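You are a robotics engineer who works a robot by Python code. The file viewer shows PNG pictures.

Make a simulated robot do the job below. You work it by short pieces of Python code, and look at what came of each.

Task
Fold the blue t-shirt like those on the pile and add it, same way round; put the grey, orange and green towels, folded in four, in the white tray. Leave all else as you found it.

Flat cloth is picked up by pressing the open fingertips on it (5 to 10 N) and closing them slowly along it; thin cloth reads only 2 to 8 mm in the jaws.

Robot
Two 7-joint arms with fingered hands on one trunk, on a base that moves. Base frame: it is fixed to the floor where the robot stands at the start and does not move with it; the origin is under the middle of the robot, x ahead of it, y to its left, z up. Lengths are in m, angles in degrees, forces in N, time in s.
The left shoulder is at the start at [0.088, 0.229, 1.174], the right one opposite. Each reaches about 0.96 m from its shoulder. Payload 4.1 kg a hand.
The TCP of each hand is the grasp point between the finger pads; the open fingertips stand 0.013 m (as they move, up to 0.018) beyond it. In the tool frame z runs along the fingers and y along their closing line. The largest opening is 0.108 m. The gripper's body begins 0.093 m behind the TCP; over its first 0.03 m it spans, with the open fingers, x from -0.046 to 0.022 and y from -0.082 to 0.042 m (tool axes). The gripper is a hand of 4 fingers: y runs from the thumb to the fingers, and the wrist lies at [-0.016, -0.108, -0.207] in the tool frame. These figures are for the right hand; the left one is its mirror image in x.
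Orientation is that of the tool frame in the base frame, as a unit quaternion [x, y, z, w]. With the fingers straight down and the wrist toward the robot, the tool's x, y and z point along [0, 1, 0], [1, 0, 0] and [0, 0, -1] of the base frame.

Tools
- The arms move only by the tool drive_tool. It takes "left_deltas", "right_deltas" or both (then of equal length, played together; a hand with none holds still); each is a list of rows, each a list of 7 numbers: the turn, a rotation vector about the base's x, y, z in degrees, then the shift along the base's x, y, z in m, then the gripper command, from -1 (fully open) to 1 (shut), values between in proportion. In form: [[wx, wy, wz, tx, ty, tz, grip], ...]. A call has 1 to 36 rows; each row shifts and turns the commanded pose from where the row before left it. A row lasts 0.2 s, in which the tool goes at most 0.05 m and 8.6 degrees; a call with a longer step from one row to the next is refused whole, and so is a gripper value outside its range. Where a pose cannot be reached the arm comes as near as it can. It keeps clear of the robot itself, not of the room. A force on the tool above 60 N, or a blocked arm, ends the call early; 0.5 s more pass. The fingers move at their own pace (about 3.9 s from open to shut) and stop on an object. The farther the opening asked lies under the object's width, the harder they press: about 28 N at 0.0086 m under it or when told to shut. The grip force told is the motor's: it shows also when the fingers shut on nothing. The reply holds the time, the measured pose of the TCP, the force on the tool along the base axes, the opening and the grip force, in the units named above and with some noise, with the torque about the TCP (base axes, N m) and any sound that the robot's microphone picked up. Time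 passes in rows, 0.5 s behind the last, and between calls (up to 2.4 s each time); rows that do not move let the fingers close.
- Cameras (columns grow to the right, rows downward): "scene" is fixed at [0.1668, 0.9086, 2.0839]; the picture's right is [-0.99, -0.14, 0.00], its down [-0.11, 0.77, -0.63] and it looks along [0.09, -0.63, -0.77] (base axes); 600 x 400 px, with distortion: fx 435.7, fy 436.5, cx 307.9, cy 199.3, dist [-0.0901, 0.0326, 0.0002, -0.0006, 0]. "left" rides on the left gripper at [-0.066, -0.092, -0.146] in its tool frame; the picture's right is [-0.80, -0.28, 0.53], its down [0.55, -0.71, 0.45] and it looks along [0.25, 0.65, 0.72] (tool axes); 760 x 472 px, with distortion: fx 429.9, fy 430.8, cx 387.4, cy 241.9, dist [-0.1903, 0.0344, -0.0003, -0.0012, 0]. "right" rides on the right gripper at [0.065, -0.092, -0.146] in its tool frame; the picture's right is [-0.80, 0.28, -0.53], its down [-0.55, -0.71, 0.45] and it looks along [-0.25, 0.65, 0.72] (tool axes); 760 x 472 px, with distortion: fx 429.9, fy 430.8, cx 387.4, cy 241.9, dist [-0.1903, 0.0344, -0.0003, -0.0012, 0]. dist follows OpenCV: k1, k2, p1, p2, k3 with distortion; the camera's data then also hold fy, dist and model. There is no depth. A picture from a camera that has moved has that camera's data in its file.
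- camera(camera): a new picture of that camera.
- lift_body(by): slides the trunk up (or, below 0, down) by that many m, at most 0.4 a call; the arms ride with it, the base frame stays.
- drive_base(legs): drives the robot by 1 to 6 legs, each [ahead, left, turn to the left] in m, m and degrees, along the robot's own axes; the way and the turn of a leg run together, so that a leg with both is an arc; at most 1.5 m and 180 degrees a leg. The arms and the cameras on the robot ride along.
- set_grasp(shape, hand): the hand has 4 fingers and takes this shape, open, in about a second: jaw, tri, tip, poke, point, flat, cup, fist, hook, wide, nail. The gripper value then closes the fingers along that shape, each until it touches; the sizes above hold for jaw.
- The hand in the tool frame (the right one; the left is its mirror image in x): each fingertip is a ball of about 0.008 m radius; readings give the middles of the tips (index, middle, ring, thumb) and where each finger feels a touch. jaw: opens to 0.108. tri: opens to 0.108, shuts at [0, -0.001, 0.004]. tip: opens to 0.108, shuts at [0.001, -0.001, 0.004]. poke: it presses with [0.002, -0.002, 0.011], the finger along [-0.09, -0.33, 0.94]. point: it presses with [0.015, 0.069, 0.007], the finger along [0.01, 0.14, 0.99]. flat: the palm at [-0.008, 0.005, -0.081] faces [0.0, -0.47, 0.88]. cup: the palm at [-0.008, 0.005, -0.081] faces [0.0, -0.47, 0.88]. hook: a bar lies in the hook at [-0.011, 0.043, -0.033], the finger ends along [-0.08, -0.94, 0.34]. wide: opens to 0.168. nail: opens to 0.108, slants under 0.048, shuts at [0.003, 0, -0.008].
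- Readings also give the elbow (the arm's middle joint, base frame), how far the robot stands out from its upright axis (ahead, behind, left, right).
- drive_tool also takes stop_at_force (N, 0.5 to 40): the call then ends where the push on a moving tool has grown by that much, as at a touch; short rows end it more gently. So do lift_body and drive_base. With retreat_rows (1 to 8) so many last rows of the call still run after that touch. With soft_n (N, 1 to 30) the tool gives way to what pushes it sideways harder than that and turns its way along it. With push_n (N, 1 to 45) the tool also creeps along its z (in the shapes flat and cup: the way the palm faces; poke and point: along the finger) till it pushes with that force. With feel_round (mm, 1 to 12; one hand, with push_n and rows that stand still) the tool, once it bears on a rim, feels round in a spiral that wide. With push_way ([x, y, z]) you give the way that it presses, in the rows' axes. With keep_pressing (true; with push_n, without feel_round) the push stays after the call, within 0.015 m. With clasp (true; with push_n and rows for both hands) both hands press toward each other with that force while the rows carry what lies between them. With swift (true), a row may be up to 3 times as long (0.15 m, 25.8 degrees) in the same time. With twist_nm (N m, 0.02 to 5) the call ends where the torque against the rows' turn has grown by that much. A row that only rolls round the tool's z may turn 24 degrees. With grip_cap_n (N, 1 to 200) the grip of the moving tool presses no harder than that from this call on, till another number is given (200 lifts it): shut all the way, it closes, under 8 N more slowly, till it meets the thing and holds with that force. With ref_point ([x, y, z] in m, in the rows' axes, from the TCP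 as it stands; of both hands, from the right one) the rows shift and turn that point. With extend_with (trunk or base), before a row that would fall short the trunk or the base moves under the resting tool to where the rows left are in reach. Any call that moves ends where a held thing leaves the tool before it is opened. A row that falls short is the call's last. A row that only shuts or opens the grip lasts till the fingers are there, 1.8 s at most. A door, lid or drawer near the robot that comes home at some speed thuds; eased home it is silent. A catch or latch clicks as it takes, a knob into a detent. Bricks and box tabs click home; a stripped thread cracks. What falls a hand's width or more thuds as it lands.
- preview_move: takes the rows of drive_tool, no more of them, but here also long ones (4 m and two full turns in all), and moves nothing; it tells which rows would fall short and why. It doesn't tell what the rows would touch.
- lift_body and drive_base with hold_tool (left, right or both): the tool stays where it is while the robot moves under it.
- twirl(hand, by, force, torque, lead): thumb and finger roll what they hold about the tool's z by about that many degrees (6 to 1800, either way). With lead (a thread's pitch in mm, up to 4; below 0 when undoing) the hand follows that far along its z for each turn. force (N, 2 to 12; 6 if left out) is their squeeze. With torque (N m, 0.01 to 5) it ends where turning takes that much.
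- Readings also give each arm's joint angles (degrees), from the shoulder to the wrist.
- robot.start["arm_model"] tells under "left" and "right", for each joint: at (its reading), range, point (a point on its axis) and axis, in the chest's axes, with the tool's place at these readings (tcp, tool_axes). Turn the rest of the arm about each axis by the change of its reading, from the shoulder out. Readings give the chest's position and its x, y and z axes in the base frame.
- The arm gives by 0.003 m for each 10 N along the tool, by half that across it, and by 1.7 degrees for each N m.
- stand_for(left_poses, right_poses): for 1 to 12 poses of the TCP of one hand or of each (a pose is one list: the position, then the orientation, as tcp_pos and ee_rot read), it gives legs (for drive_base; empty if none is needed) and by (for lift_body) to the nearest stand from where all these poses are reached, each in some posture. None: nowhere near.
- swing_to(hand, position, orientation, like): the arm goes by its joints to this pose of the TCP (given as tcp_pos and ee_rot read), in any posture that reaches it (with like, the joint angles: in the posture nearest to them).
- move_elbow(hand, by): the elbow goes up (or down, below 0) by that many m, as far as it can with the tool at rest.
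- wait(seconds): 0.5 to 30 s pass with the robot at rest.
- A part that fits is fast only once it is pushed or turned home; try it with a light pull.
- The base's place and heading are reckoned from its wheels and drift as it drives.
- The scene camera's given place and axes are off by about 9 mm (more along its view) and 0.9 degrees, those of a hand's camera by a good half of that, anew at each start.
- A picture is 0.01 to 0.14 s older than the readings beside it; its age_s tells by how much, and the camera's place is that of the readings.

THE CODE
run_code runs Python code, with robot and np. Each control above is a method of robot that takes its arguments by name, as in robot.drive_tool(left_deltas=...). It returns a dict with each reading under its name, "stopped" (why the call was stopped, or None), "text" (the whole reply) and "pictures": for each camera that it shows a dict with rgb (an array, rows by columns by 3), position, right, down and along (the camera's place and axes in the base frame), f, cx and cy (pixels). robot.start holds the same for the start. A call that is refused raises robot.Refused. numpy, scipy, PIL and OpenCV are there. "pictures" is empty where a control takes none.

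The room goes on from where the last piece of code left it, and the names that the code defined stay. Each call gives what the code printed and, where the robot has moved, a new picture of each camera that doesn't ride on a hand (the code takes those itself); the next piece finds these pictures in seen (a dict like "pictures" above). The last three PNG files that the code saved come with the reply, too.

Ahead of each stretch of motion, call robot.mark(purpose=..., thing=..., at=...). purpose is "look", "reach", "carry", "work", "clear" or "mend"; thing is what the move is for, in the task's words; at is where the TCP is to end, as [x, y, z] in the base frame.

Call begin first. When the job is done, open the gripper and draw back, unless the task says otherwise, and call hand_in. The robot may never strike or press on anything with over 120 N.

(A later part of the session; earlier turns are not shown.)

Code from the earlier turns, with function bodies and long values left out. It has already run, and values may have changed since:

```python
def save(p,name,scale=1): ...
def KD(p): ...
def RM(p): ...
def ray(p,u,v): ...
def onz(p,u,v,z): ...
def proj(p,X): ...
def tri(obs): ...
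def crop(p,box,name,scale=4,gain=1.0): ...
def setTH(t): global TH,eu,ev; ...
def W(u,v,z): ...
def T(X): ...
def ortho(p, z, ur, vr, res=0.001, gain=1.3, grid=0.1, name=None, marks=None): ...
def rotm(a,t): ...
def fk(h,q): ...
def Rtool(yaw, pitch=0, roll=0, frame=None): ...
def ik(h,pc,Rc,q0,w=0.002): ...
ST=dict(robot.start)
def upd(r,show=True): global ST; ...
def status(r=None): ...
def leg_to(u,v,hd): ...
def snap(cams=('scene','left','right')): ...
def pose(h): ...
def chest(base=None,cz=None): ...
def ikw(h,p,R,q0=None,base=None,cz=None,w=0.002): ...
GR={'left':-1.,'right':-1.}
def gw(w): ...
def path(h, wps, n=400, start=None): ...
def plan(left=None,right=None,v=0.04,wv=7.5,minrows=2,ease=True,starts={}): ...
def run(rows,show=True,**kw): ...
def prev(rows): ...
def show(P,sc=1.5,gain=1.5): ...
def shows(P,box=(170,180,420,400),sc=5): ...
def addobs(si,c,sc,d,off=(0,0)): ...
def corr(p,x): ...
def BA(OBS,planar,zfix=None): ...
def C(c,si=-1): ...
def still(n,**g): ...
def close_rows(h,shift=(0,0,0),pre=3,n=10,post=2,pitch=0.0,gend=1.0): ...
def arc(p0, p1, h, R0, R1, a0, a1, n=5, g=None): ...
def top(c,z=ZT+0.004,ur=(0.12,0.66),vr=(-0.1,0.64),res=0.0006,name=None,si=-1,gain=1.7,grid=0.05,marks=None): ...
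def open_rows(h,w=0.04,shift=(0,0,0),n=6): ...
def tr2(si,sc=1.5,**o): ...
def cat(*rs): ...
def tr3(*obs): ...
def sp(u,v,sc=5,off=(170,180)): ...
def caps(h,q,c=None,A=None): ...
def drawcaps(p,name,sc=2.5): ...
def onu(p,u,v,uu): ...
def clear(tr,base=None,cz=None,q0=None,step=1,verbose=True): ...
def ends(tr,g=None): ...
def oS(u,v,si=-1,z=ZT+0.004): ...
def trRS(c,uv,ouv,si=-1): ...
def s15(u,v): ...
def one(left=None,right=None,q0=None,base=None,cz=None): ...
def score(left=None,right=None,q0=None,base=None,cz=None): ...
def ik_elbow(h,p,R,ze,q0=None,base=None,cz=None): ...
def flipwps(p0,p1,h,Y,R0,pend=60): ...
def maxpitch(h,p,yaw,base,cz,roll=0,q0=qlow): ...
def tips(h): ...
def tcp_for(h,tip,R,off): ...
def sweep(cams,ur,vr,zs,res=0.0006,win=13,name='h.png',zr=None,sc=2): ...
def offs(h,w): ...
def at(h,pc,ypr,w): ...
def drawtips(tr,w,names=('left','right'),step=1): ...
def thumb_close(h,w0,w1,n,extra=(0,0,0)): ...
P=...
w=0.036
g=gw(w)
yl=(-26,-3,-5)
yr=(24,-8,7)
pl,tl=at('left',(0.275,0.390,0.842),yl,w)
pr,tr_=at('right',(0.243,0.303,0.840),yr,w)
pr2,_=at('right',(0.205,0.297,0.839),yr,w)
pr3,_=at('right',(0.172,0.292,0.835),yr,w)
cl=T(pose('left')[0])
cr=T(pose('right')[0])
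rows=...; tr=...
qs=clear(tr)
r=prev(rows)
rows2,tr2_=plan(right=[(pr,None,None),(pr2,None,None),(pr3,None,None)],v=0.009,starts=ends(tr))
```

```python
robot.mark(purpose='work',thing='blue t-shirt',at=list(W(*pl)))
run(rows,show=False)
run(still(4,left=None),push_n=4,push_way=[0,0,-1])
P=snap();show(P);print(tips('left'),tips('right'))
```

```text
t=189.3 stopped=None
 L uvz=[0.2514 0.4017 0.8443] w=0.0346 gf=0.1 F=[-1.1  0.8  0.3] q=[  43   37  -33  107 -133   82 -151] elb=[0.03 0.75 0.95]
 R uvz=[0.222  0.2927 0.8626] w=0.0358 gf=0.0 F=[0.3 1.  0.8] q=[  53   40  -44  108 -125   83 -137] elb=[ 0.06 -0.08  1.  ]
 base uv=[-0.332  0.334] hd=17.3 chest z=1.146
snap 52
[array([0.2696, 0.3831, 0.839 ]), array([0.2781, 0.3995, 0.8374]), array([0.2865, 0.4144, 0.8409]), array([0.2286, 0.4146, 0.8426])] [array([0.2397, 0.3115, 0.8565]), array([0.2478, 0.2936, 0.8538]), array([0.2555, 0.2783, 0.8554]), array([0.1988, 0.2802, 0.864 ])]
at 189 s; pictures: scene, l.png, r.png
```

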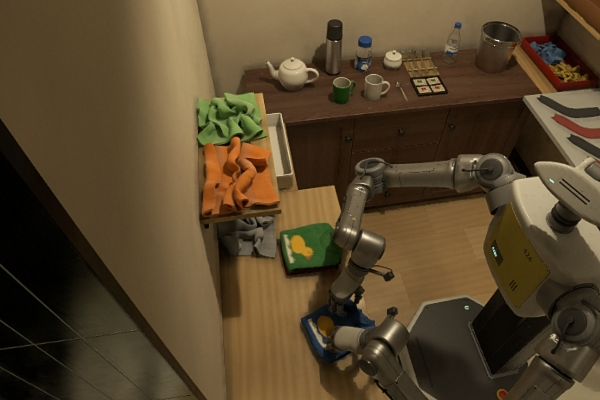

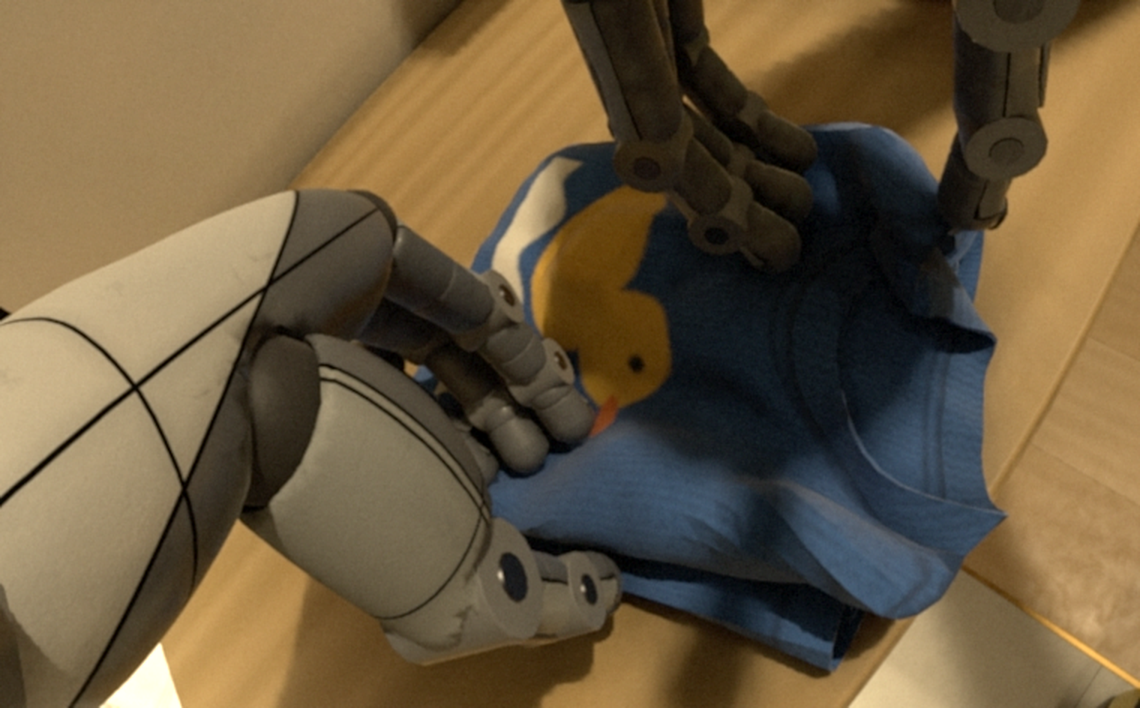

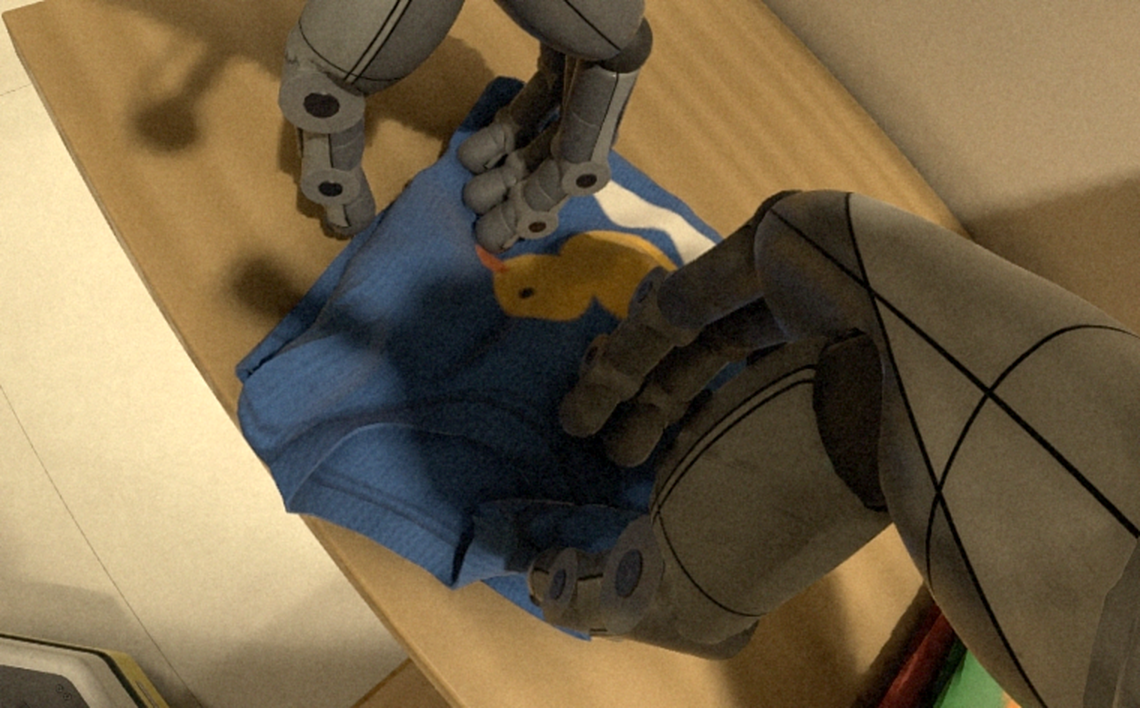

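```python
tr2(-1,L=(912,310),R=(472,512))
tr2(-1,L=(1005,515),R=(288,512))
tr2(-1,L=(995,340),R=(455,587))
pr,_=at('right',(0.238,0.296,0.842),yr,w)
pr2,_=at('right',(0.205,0.292,0.840),yr,w)
pr3,_=at('right',(0.170,0.280,0.834),yr,w)
cl=T(pose('left')[0])
rows,tr=plan(left=[(cl+[0,0,-0.006],None,None),(None,None,None),(None,None,None)],right=[(pr,None,None),(pr2,None,None),(pr3,None,None)],v=0.009)
clear(tr)
robot.mark(purpose='work',thing='blue t-shirt',at=list(W(*pr3)))
run(rows)
P=snap();show(P);print(tips('left'),tips('right'));shows(P,(280,270,400,380),9)
```

```text
[0.1984 0.309  0.846 ] [0.0034, 0.0034]
[0.1564 0.3411 0.8371] [0.001, 0.001]
[0.1832 0.2942 0.8228] [0.0007, 0.0007]
n 13 short {} {'arms': (np.float64(0.045), 'cam', 'cam', 0)} {'left': array([  43.,   37.,  -34.,  106., -133.,   81., -152.]), 'right': array([  47.,   44.,  -45.,  121., -128.,   85., -130.])}
t=192.1 stopped=None
 L uvz=[0.2517 0.4014 0.8384] w=0.0371 gf=0.1 F=[-1.4  0.1  1.9] q=[  43   37  -34  106 -133   82 -151] elb=[0.02 0.75 0.95]
 R uvz=[0.148  0.2691 0.8448] w=0.0360 gf=0.0 F=[1.  2.9 0.2] q=[  47   45  -45  122 -128   85 -130] elb=[ 0.03 -0.12  0.99]
 base uv=[-0.332  0.334] hd=17.3 chest z=1.147
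snap 53
[array([0.2706, 0.3809, 0.833 ]), array([0.2793, 0.3978, 0.8321]), array([0.2867, 0.4144, 0.8345]), array([0.229 , 0.4142, 0.8366])] [array([0.1658, 0.288 , 0.8387]), array([0.1738, 0.2701, 0.836 ]), array([0.1815, 0.2547, 0.8376]), array([0.1248, 0.2567, 0.8462])]
at 192 s; pictures: scene, l.png, r.png, s.png
```

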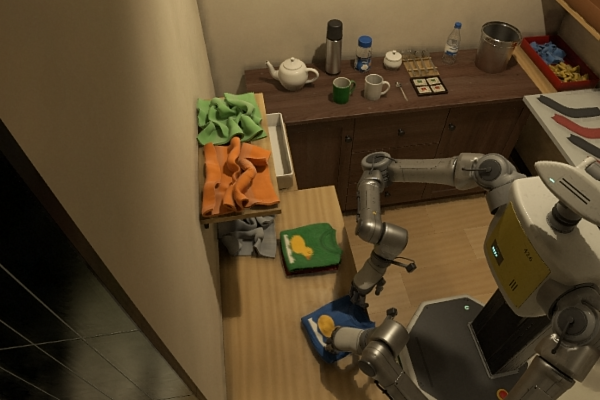

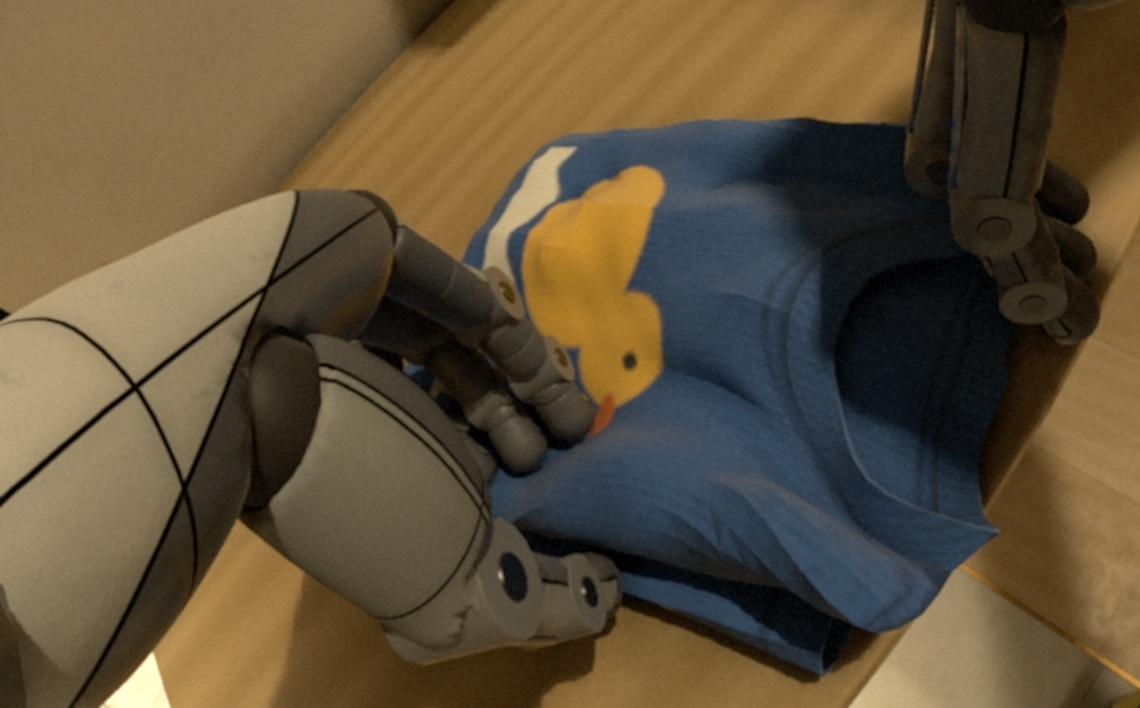

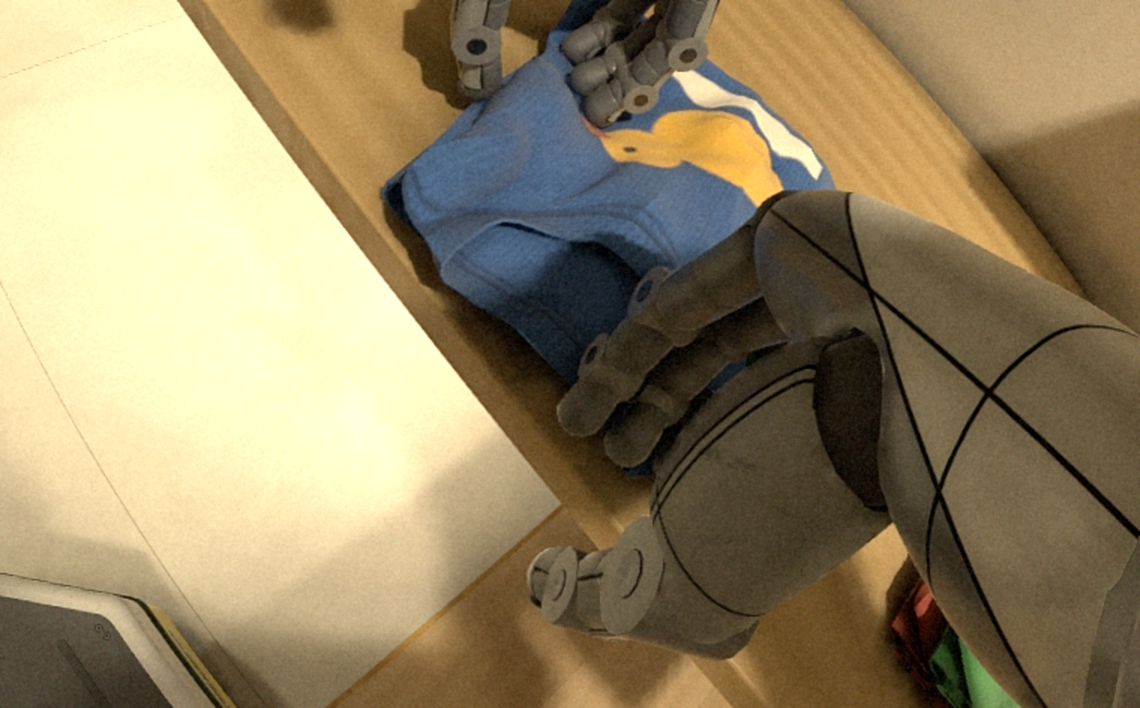

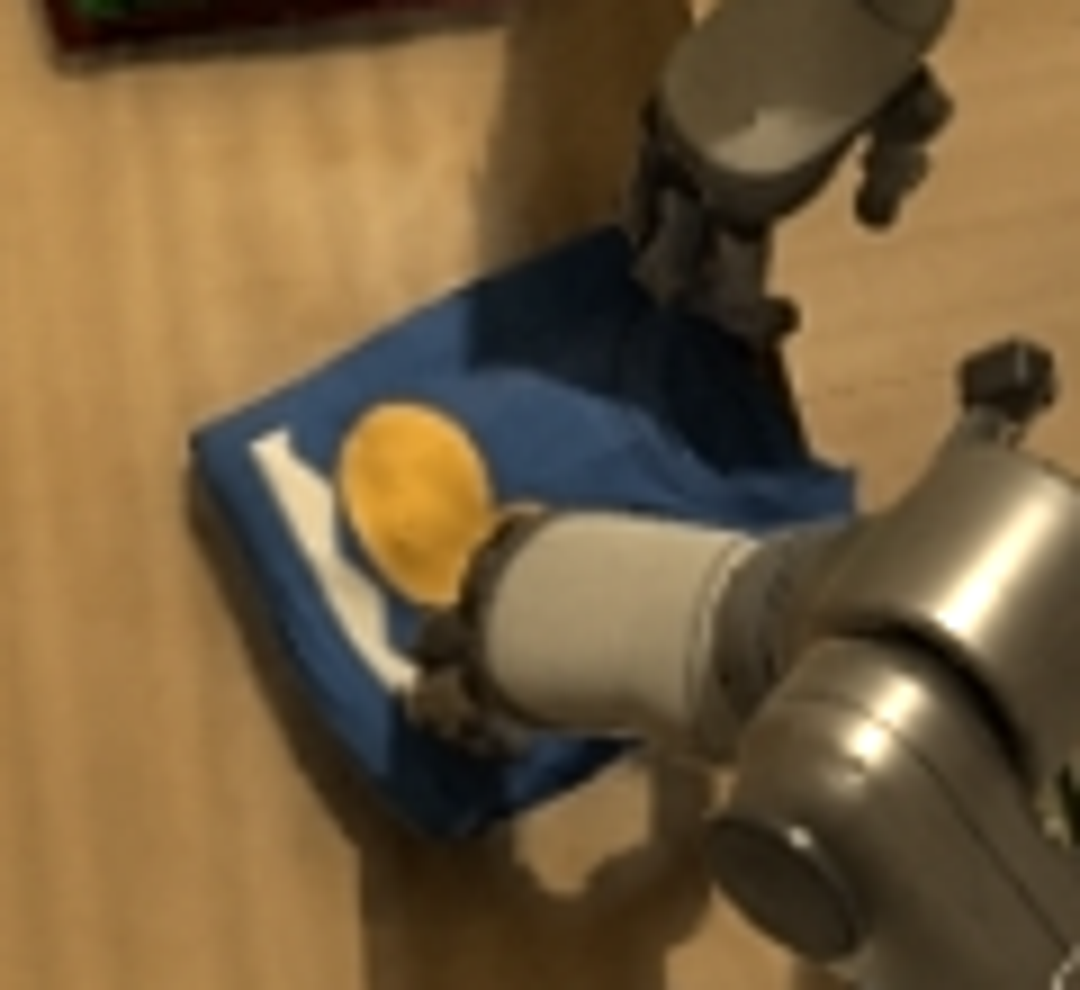

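```python
top('scene',z=0.83,ur=(0.1,0.46),vr=(-0.08,0.5),res=0.0005,gain=1.6)
top('left',z=0.835,ur=(0.12,0.42),vr=(0.2,0.48),res=0.00035)
print(ST['robot x, y, heading'])
```

```text
[-0.4172, 0.2179, 17.3]
at 192 s; pictures: top_scene.png, top_left.png
```

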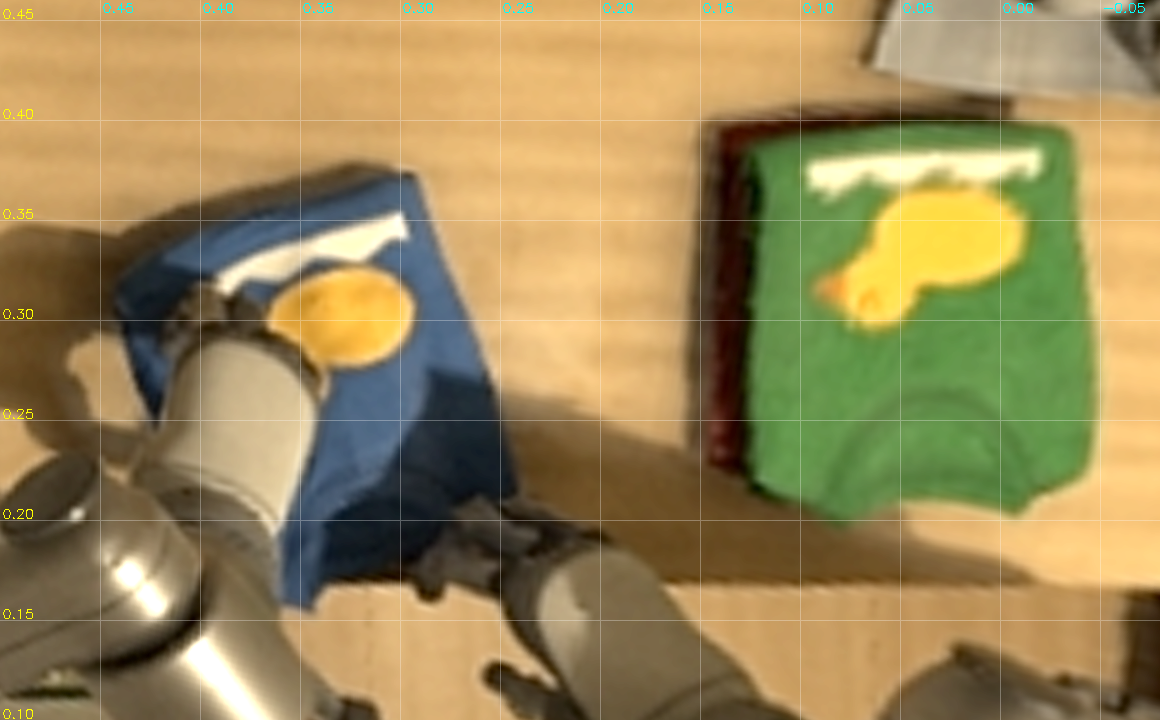

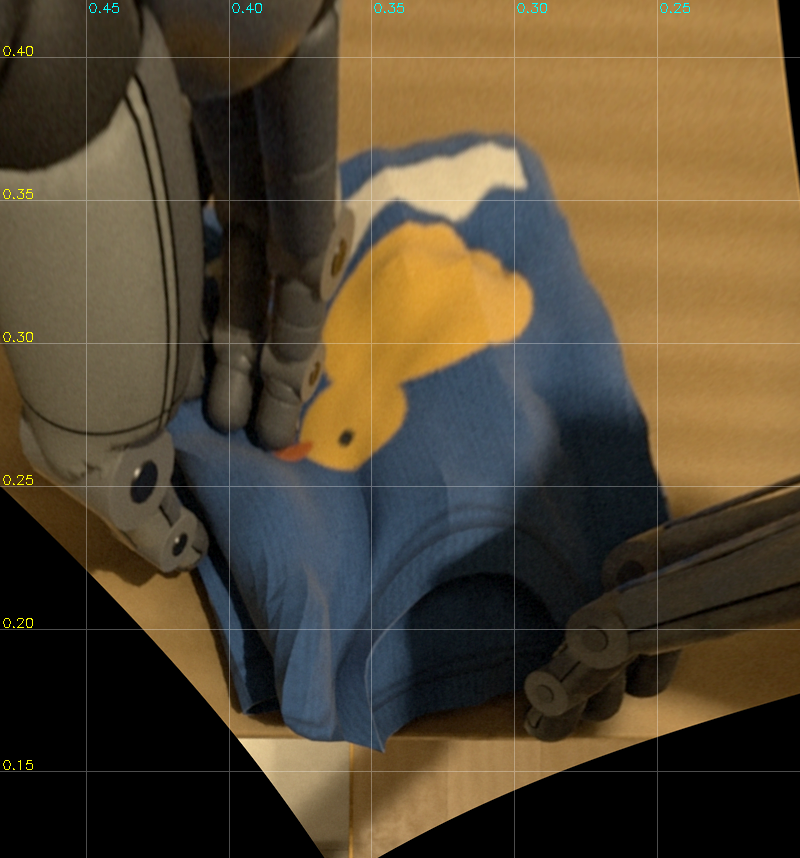

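```python
def seqtest(Lw,Rw,base,cz,q0=None,v=0.03):
    st={h:(W(*w_[0][0]),w_[0][1],0) for h,w_ in(('left',Lw),('right',Rw)) if w_}
    rows,tr=plan(left=Lw[1:] if Lw else None,right=Rw[1:] if Rw else None,starts=st,v=v)
    return clear(tr,base=base,cz=cz,q0=q0)
def lay(vc,yaw=35,hw=0.045):
    P_=[((0.149,0.828),45),((0.20,0.90),35),((0.28,1.03),20)]
    return [[((u,vc+s*hw,z),Rtool(-s*yaw,p,0),1) for (u,z),p in P_] for s in(1,-1)]
def lay2(vc,yaw=35,hw=0.045):
    P_=[((0.28,1.03),20),((0.37,1.02),15),((0.33,0.97),28),((0.27,0.91),42),((0.23,0.873),50)]
    return [[((u,vc+s*hw,z),Rtool(-s*yaw,p,0),1) for (u,z),p in P_] for s in(1,-1)]
q0={'left':[19,43,-32,130,-160,42,-144],'right':[24,51,-36,122,-150,28,-150]}
for bu,cz in [(-0.40,1.147),(-0.44,1.147),(-0.44,1.08),(-0.47,1.1)]:
    print(bu,cz)
    qs=seqtest(*lay(0.335),(bu,0.335,0),cz,q0)
    seqtest(*lay2(0.053),(bu,0.053,0),cz,qs)
```

```text
-0.4 1.147
n 11 short {} {'arms': (np.float64(0.026), 'fing', 'fing', 10)} {'left': array([  57.,   39.,  -27.,   99., -127.,   69., -163.]), 'right': array([  57.,   39.,  -27.,   99., -127.,   69., -164.])}
n 13 short {} {('left', 'shelf'): (np.float64(-0.001), 'palm', 4), ('left', 'pile'): (np.float64(0.047), 'palm', 12), ('left', 'towels'): (np.float64(0.019), 'palm', 4), ('right', 'shelf'): (np.float64(-0.001), 'palm', 4), ('right', 'pile'): (np.float64(0.048), 'palm', 12), ('right', 'towels'): (np.float64(0.018), 'palm', 4), 'arms': (np.float64(0.022), 'fing', 'fing', 4)} {'left': array([  24.,   38.,  -31.,  112., -162.,   23., -151.]), 'right': array([  24.,   38.,  -31.,  111., -162.,   23., -152.])}
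-0.44 1.147
n 11 short {} {'arms': (np.float64(0.026), 'fing', 'fing', 10)} {'left': array([  62.,   41.,  -34.,   90., -122.,   61., -166.]), 'right': array([  62.,   41.,  -34.,   90., -123.,   62., -166.])}
n 13 short {'left': (np.float64(0.003), np.float64(2.1), 4), 'right': (np.float64(0.003), np.float64(2.0), 4)} {('left', 'shelf'): (np.float64(0.002), 'palm', 4), ('left', 'pile'): (np.float64(0.047), 'palm', 12), ('left', 'towels'): (np.float64(0.022), 'palm', 4), ('right', 'shelf'): (np.float64(0.002), 'palm', 4), ('right', 'pile'): (np.float64(0.048), 'palm', 12), ('right', 'towels'): (np.float64(0.021), 'palm', 4), 'arms': (np.float64(0.021), 'fing', 'fing', 4)} {'left': array([  30.,   39.,  -34.,  105., -163.,   19., -147.]), 'right': array([  30.,   39.,  -34.,  105., -163.,   20., -147.])}
-0.44 1.08
n 11 short {} {'arms': (np.float64(0.026), 'fing', 'fing', 10)} {'left': array([  69.,   43.,  -35.,   88., -117.,   64., -164.]), 'right': array([  68.,   42.,  -33.,   88., -118.,   66., -165.])}
n 13 short {'left': (np.float64(0.004), np.float64(2.9), 4), 'right': (np.float64(0.004), np.float64(2.9), 4)} {('left', 'shelf'): (np.float64(0.004), 'palm', 4), ('left', 'pile'): (np.float64(0.047), 'palm', 12), ('left', 'towels'): (np.float64(0.023), 'palm', 4), ('right', 'shelf'): (np.float64(0.004), 'palm', 4), ('right', 'pile'): (np.float64(0.048), 'palm', 12), ('right', 'towels'): (np.float64(0.023), 'palm', 4), 'arms': (np.float64(0.021), 'fing', 'fing', 4)} {'left': array([  37.,   45.,  -36.,  111., -163.,   27., -138.]), 'right': array([  37.,   45.,  -36.,  111., -163.,   28., -138.])}
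-0.47 1.1
n 11 short {} {'arms': (np.float64(0.026), 'fing', 'fing', 10)} {'left': array([  71.,   43.,  -40.,   82., -114.,   58., -168.]), 'right': array([  69.,   41.,  -37.,   82., -116.,   60., -169.])}
n 13 short {'left': (np.float64(0.008), np.float64(5.5), 4), 'right': (np.float64(0.008), np.float64(5.4), 4)} {('left', 'shelf'): (np.float64(0.009), 'palm', 4), ('left', 'pile'): (np.float64(0.047), 'palm', 12), ('left', 'towels'): (np.float64(0.028), 'palm', 4), ('right', 'shelf'): (np.float64(0.009), 'palm', 4), ('right', 'pile'): (np.float64(0.048), 'palm', 12), ('right', 'towels'): (np.float64(0.028), 'palm', 4), 'arms': (np.float64(0.021), 'fing', 'fing', 4)} {'left': array([  39.,   43.,  -38.,  104., -163.,   22., -139.]), 'right': array([  39.,   43.,  -38.,  104., -163.,   22., -139.])}
at 192 s; pictures: none, as the robot has not moved
```

```python
def lay(vc,yaw=35,hw=0.045):
    P_=[((0.149,0.828),45),((0.19,0.90),43),((0.27,1.03),40)]
    return [[((u,vc+s*hw,z),Rtool(-s*yaw,p,0),1) for (u,z),p in P_] for s in(1,-1)]
def lay2(vc,yaw=35,hw=0.045):
    P_=[((0.27,1.03),40),((0.365,1.015),38),((0.335,0.965),42),((0.27,0.91),46),((0.23,0.873),50)]
    return [[((u,vc+s*hw,z),Rtool(-s*yaw,p,0),1) for (u,z),p in P_] for s in(1,-1)]
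for bu,cz,yaw in [(-0.40,1.147,35),(-0.42,1.147,38),(-0.42,1.10,38),(-0.44,1.12,40)]:
    print(bu,cz,yaw)
    a,b=lay(0.335,yaw);qs=one(left=(a[0][0],(-yaw,45,0)),right=(b[0][0],(yaw,45,0)),q0=q0,base=(bu,0.335,0),cz=cz)
    qs=seqtest(a,b,(bu,0.335,0),cz,qs)
    seqtest(*lay2(0.053,yaw),(bu,0.053,0),cz,qs)
```

```text
-0.4 1.147 35
n 1 short {} {'arms': (np.float64(0.046), 'fing', 'fing', 0)} {'left': array([  12.,   36.,  -29.,  121., -163.,   28., -158.]), 'right': array([  12.,   36.,  -29.,  121., -163.,   28., -158.])}
n 11 short {} {'arms': (np.float64(0.042), 'fing', 'fing', 9)} {'left': array([  45.,   41.,  -24.,  111., -138.,   49., -158.]), 'right': array([  45.,   41.,  -24.,  111., -138.,   50., -159.])}
n 13 short {} {('left', 'shelf'): (np.float64(0.032), 'fing', 4), ('left', 'pile'): (np.float64(0.047), 'palm', 12), ('left', 'towels'): (np.float64(0.058), 'palm', 4), ('right', 'shelf'): (np.float64(0.032), 'fing', 4), ('right', 'pile'): (np.float64(0.048), 'palm', 12), ('right', 'towels'): (np.float64(0.054), 'palm', 4), 'arms': (np.float64(0.041), 'fing', 'fing', 4)} {'left': array([  20.,   33.,  -25.,  109., -150.,   22., -169.]), 'right': array([  20.,   33.,  -25.,  109., -150.,   22., -170.])}
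-0.42 1.147 38
n 1 short {} {('left', 'table'): (np.float64(0.059), 'palm', 0), ('right', 'table'): (np.float64(0.059), 'palm', 0), 'arms': (np.float64(0.046), 'fing', 'fing', 0)} {'left': array([  19.,   42.,  -34.,  117., -163.,   24., -151.]), 'right': array([  18.,   41.,  -34.,  117., -162.,   24., -153.])}
n 11 short {} {('left', 'table'): (np.float64(0.059), 'palm', 0), ('right', 'table'): (np.float64(0.059), 'palm', 0), 'arms': (np.float64(0.041), 'fing', 'fing', 9)} {'left': array([  52.,   49.,  -36.,  105., -133.,   38., -154.]), 'right': array([  52.,   48.,  -35.,  105., -132.,   38., -156.])}
n 13 short {} {('left', 'shelf'): (np.float64(0.031), 'fing', 4), ('left', 'pile'): (np.float64(0.047), 'palm', 12), ('left', 'towels'): (np.float64(0.057), 'palm', 4), ('right', 'shelf'): (np.float64(0.031), 'fing', 4), ('right', 'pile'): (np.float64(0.048), 'palm', 12), ('right', 'towels'): (np.float64(0.052), 'palm', 4), 'arms': (np.float64(0.04), 'fing', 'fing', 4)} {'left': array([  26.,   38.,  -31.,  104., -146.,   16., -167.]), 'right': array([  26.,   38.,  -31.,  104., -146.,   16., -167.])}
-0.42 1.1 38
n 1 short {} {('left', 'table'): (np.float64(0.059), 'palm', 0), ('right', 'table'): (np.float64(0.059), 'palm', 0), 'arms': (np.float64(0.046), 'fing', 'fing', 0)} {'left': array([  23.,   45.,  -34.,  122., -162.,   30., -146.]), 'right': array([  22.,   43.,  -32.,  122., -159.,   30., -151.])}
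n 11 short {} {('left', 'table'): (np.float64(0.059), 'palm', 0), ('right', 'table'): (np.float64(0.059), 'palm', 0), 'arms': (np.float64(0.041), 'fing', 'fing', 9)} {'left': array([  58.,   51.,  -36.,  105., -129.,   40., -153.]), 'right': array([  56.,   49.,  -33.,  104., -128.,   43., -157.])}
n 13 short {} {('left', 'shelf'): (np.float64(0.031), 'fing', 4), ('left', 'pile'): (np.float64(0.047), 'palm', 12), ('left', 'towels'): (np.float64(0.057), 'palm', 4), ('right', 'shelf'): (np.float64(0.031), 'fing', 4), ('right', 'pile'): (np.float64(0.048), 'palm', 12), ('right', 'towels'): (np.float64(0.052), 'palm', 4), 'arms': (np.float64(0.04), 'fing', 'fing', 4)} {'left': array([  29.,   40.,  -30.,  108., -147.,   23., -161.]), 'right': array([  29.,   40.,  -30.,  108., -147.,   23., -161.])}
-0.44 1.12 40
n 1 short {} {('left', 'table'): (np.float64(0.058), 'palm', 0), ('right', 'table'): (np.float64(0.058), 'palm', 0), 'arms': (np.float64(0.045), 'fing', 'fing', 0)} {'left': array([  26.,   46.,  -38.,  116., -161.,   23., -146.]), 'right': array([  25.,   44.,  -36.,  115., -157.,   23., -152.])}
n 11 short {} {('left', 'table'): (np.float64(0.058), 'palm', 0), ('right', 'table'): (np.float64(0.058), 'palm', 0), 'arms': (np.float64(0.041), 'fing', 'fing', 10)} {'left': array([  62.,   54.,  -47.,   99., -124.,   30., -154.]), 'right': array([  59.,   51.,  -41.,   99., -124.,   33., -159.])}
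n 13 short {} {('left', 'shelf'): (np.float64(0.032), 'fing', 4), ('left', 'pile'): (np.float64(0.047), 'palm', 12), ('left', 'towels'): (np.float64(0.057), 'palm', 4), ('right', 'shelf'): (np.float64(0.031), 'fing', 4), ('right', 'pile'): (np.float64(0.048), 'palm', 12), ('right', 'towels'): (np.float64(0.052), 'palm', 4), 'arms': (np.float64(0.038), 'fing', 'fing', 4)} {'left': array([  34.,   43.,  -36.,  102., -145.,   14., -160.]), 'right': array([  34.,   43.,  -36.,  102., -145.,   15., -160.])}
at 192 s; pictures: none, as the robot has not moved
```

```python
w=0.036;g=gw(w);yr=(28,-3,6)
pr,t=at('right',(0.292,0.305,0.840),yr,w);print(pr,t.round(3).tolist())
cr=T(pose('right')[0]);cl=T(pose('left')[0])
rows,tr=plan(right=[(cr+[0.004,0,0.028],None,g),(pr+[-0.035,-0.006,0.03],Rtool(*yr),g),(pr,Rtool(*yr),g)],v=0.025)
qs=clear(tr)
c0=np.array([0.191,0.32]);c1=np.array([0.131,0.335]);a=np.radians(-16.5);M=np.array([[np.cos(a),-np.sin(a)],[np.sin(a),np.cos(a)]])
mv=lambda p: np.r_[c1+M@(np.array(p[:2])-c0),p[2]]
print(mv(cl),mv(pr))
st=ends(tr);st['left']=(*pose('left'),GR['left'])
rows2,tr2_=plan(left=[(mv(cl),Rtool(-42,-3,-5),g)],right=[(mv(pr),Rtool(12,-3,6),g)],v=0.01,wv=3,starts=st)
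clear(tr2_,q0=qs);r=prev(cat(rows,rows2))
```

```text
[0.2695 0.2928 0.8484] [[0.288, 0.313, 0.841], [0.296, 0.297, 0.839], [0.305, 0.281, 0.841], [0.247, 0.279, 0.845]]
n 10 short {} {'arms': (np.float64(0.044), 'fing', 'fing', 8)} {'right': array([  53.,   39.,  -45.,  100., -126.,   73., -147.])}
[0.2124 0.3958 0.8384] [0.1985 0.2866 0.8484]
n 10 short {} {'arms': (np.float64(0.044), 'fing', 'fing', 6)} {'left': array([  41.,   39.,  -35.,  108., -124.,   77., -165.]), 'right': array([  49.,   39.,  -45.,  118., -138.,   88., -121.])}
18 rows; every row is in reach
left fingertips at the last pose, as now bent (base frame): [[0.103, 0.422, 0.833], [0.111, 0.44, 0.831], [0.119, 0.456, 0.834], [0.06, 0.454, 0.836]]
right fingertips at the last pose, as now bent (base frame): [[0.119, 0.354, 0.844], [0.128, 0.338, 0.842], [0.138, 0.323, 0.844], [0.08, 0.319, 0.846]]
at 192 s; pictures: scene
```

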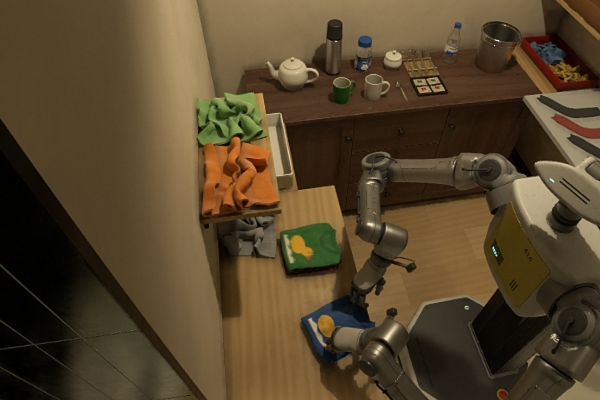

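```python
yr=(28,-6,6)
pr,t=at('right',(0.268,0.293,0.840),yr,w)
rows,tr=plan(right=[(cr+[0.004,0,0.026],None,g),(pr+[-0.028,-0.004,0.028],Rtool(*yr),g),(pr,Rtool(*yr),g)],v=0.025)
robot.mark(purpose='work',thing='blue t-shirt',at=list(W(*mv(pr))))
run(rows,show=False)
rows2,tr2_=plan(left=[(mv(cl),Rtool(-40,-3,-5),g)],right=[(mv(pr),Rtool(14,-6,6),g)],v=0.01,wv=3)
clear(tr2_)
run(cat(still(5,left=None,right=None),rows2),push_n=4,push_way=[0,0,-1])
P=snap();show(P);print(tips('left'),tips('right'));shows(P,(280,270,400,380),9)
```

```text
n 10 short {} {'arms': (np.float64(0.052), 'fing', 'fing', 3)} {'left': array([  41.,   39.,  -35.,  109., -125.,   78., -163.]), 'right': array([  49.,   40.,  -44.,  120., -135.,   90., -121.])}
t=197.5 stopped=None
 L uvz=[0.2129 0.3959 0.8371] w=0.0364 gf=0.2 F=[1.5 0.4 4.6] q=[  42   39  -36  109 -125   78 -162] elb=[0.02 0.77 0.95]
 R uvz=[0.1734 0.2817 0.8377] w=0.0369 gf=0.1 F=[3.2 2.7 3.5] q=[  48   41  -46  120 -136   89 -120] elb=[ 0.04 -0.1   0.98]
 base uv=[-0.332  0.334] hd=17.3 chest z=1.146
snap 54
[array([0.2262, 0.3743, 0.8333]), array([0.2384, 0.3881, 0.8302]), array([0.2509, 0.4006, 0.8326]), array([0.1937, 0.4137, 0.8353])] [array([0.1964, 0.2962, 0.8328]), array([0.1995, 0.2786, 0.8303]), array([0.2042, 0.2616, 0.8322]), array([0.1471, 0.2733, 0.8373])]
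at 198 s; pictures: scene, l.png, r.png, s.png
```

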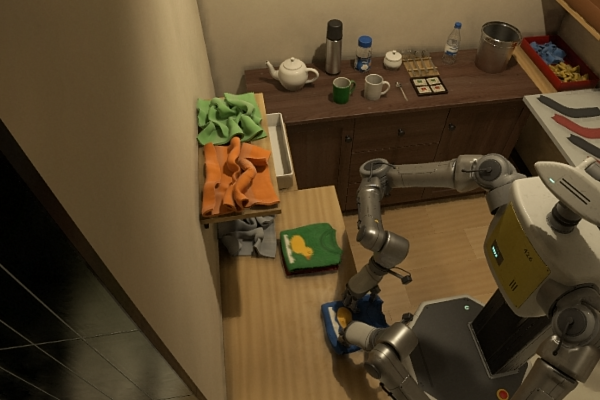

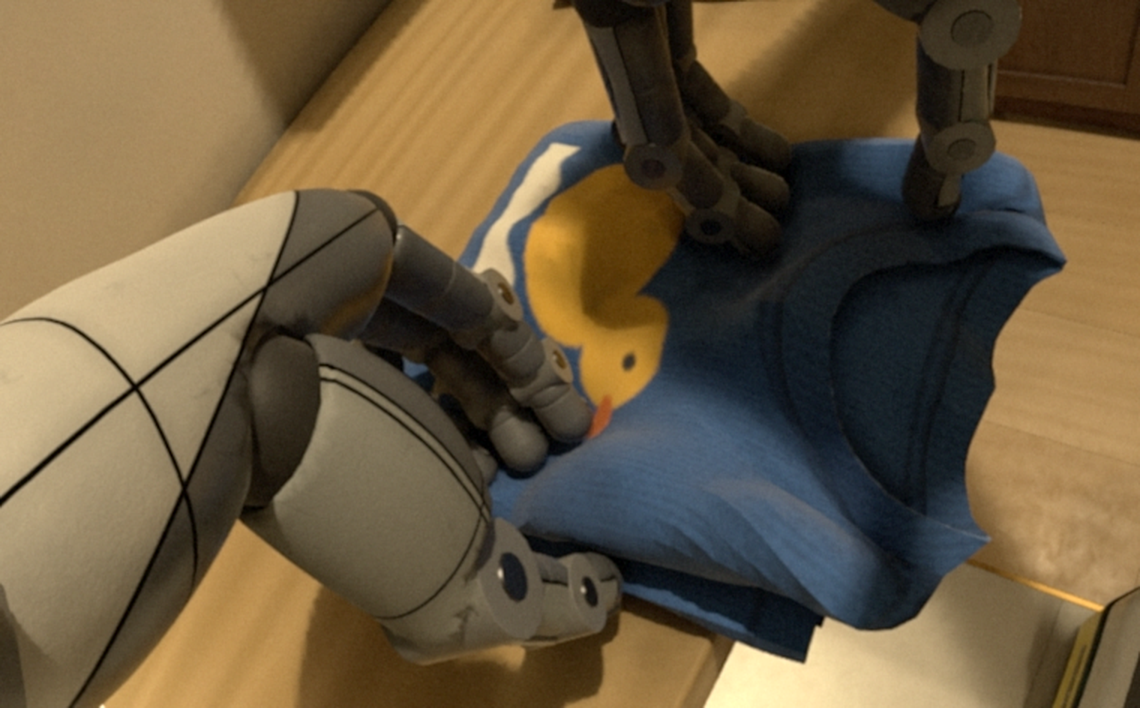

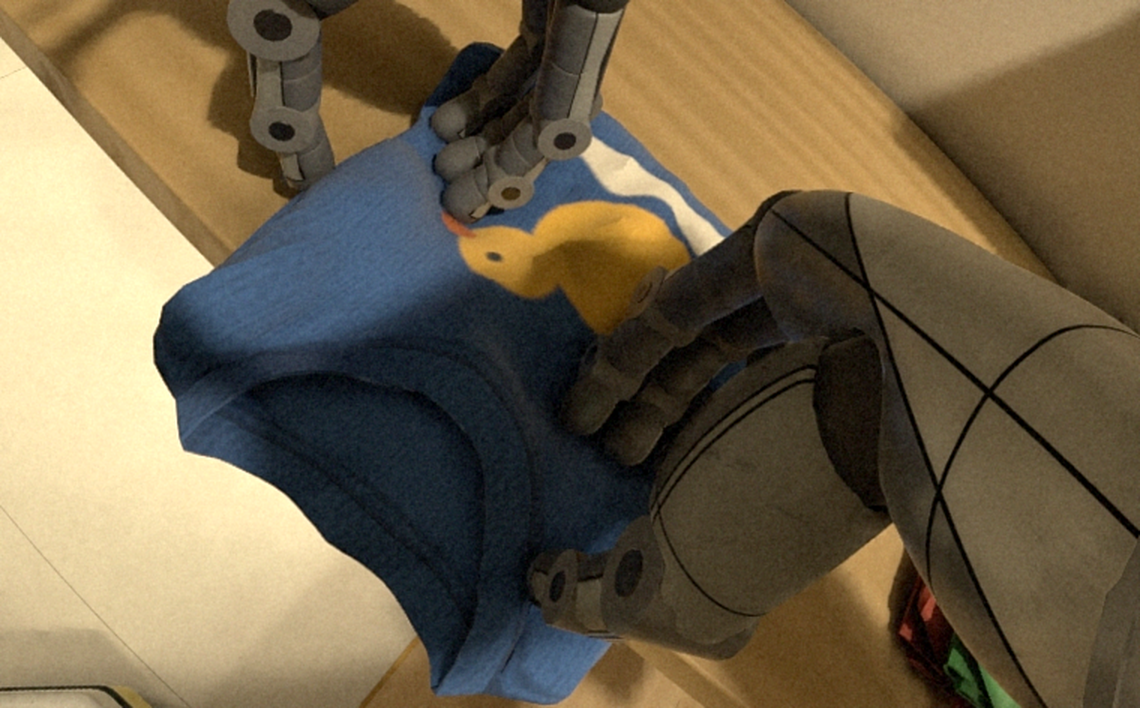

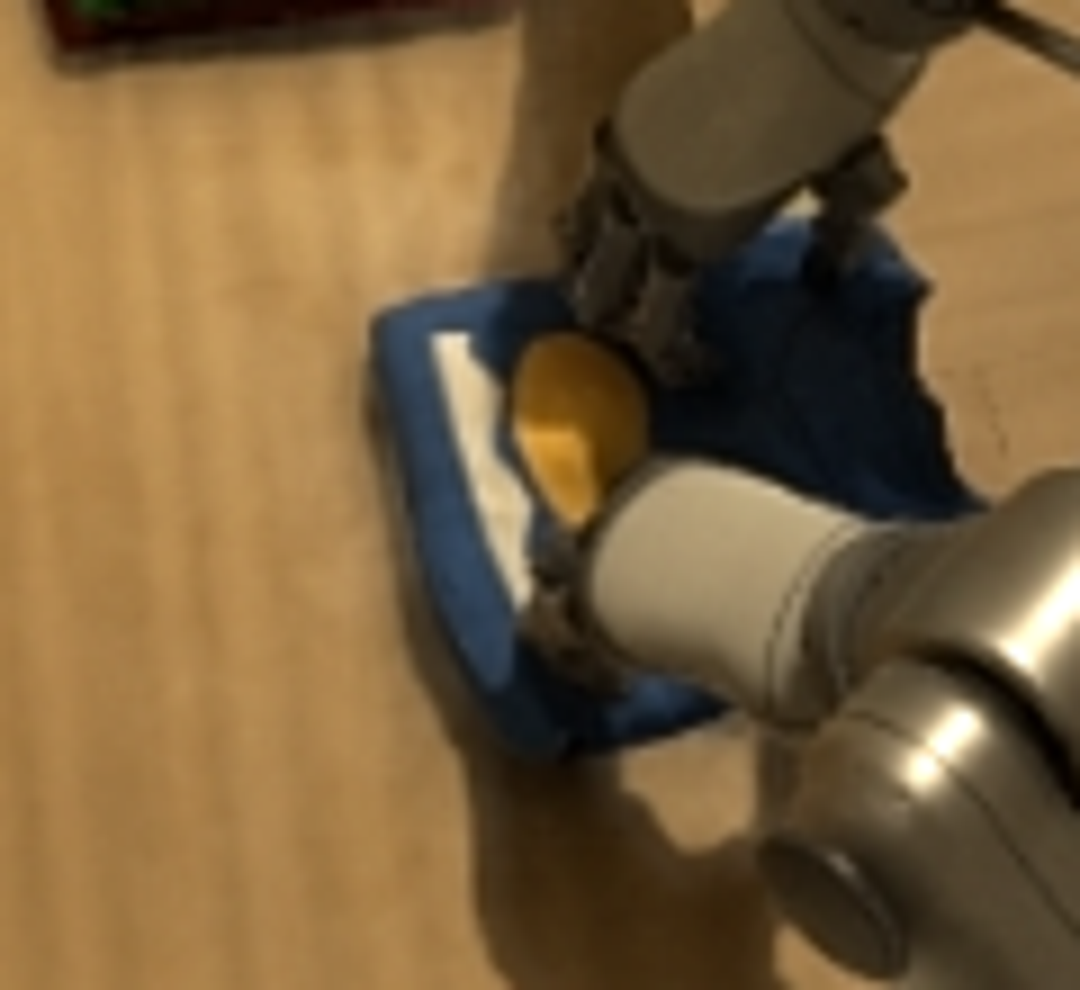

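```python
cl=T(pose('left')[0]);cr=T(pose('right')[0])
rows,tr=plan(left=[(cl+[0,0.002,0.025],None,None),((0.195,0.40,0.895),Rtool(-38,12,-3),gw(0.05))],right=[(cr+[0,0,0.025],None,None),((0.185,0.272,0.895),Rtool(30,12,3),gw(0.05))],v=0.02)
clear(tr)
robot.mark(purpose='reach',thing='blue t-shirt',at=list(W(0.11,0.385,0.83)))
run(rows,show=False)
r=robot.drive_base(legs=[leg_to(-0.41,0.335,17.6)]);upd(r)
P=snap();show(P)
top('scene',z=0.83,ur=(0.06,0.46),vr=(-0.08,0.5),res=0.0005,gain=1.6)
```

```text
n 8 short {} {'arms': (np.float64(0.055), 'fing', 'fing', 0)} {'left': array([  36.,   44.,  -29.,  123., -131.,   72., -156.]), 'right': array([  47.,   50.,  -42.,  128., -137.,   72., -133.])}
t=201.1 stopped=None
 L uvz=[0.1141 0.4031 0.8946] w=0.0479 gf=0.0 F=[-1.5 -0.7 -0.7] q=[  37   44  -29  124 -130   73 -156] elb=[-0.09  0.8   0.94]
 R uvz=[0.1048 0.2747 0.8945] w=0.0491 gf=0.1 F=[ 0.8  0.5 -2.1] q=[  47   50  -42  129 -137   72 -134] elb=[-0.06 -0.15  1.01]
 base uv=[-0.408  0.336] hd=17.7 chest z=1.146
snap 55
at 201 s; pictures: scene, l.png, r.png, top_scene.png
```

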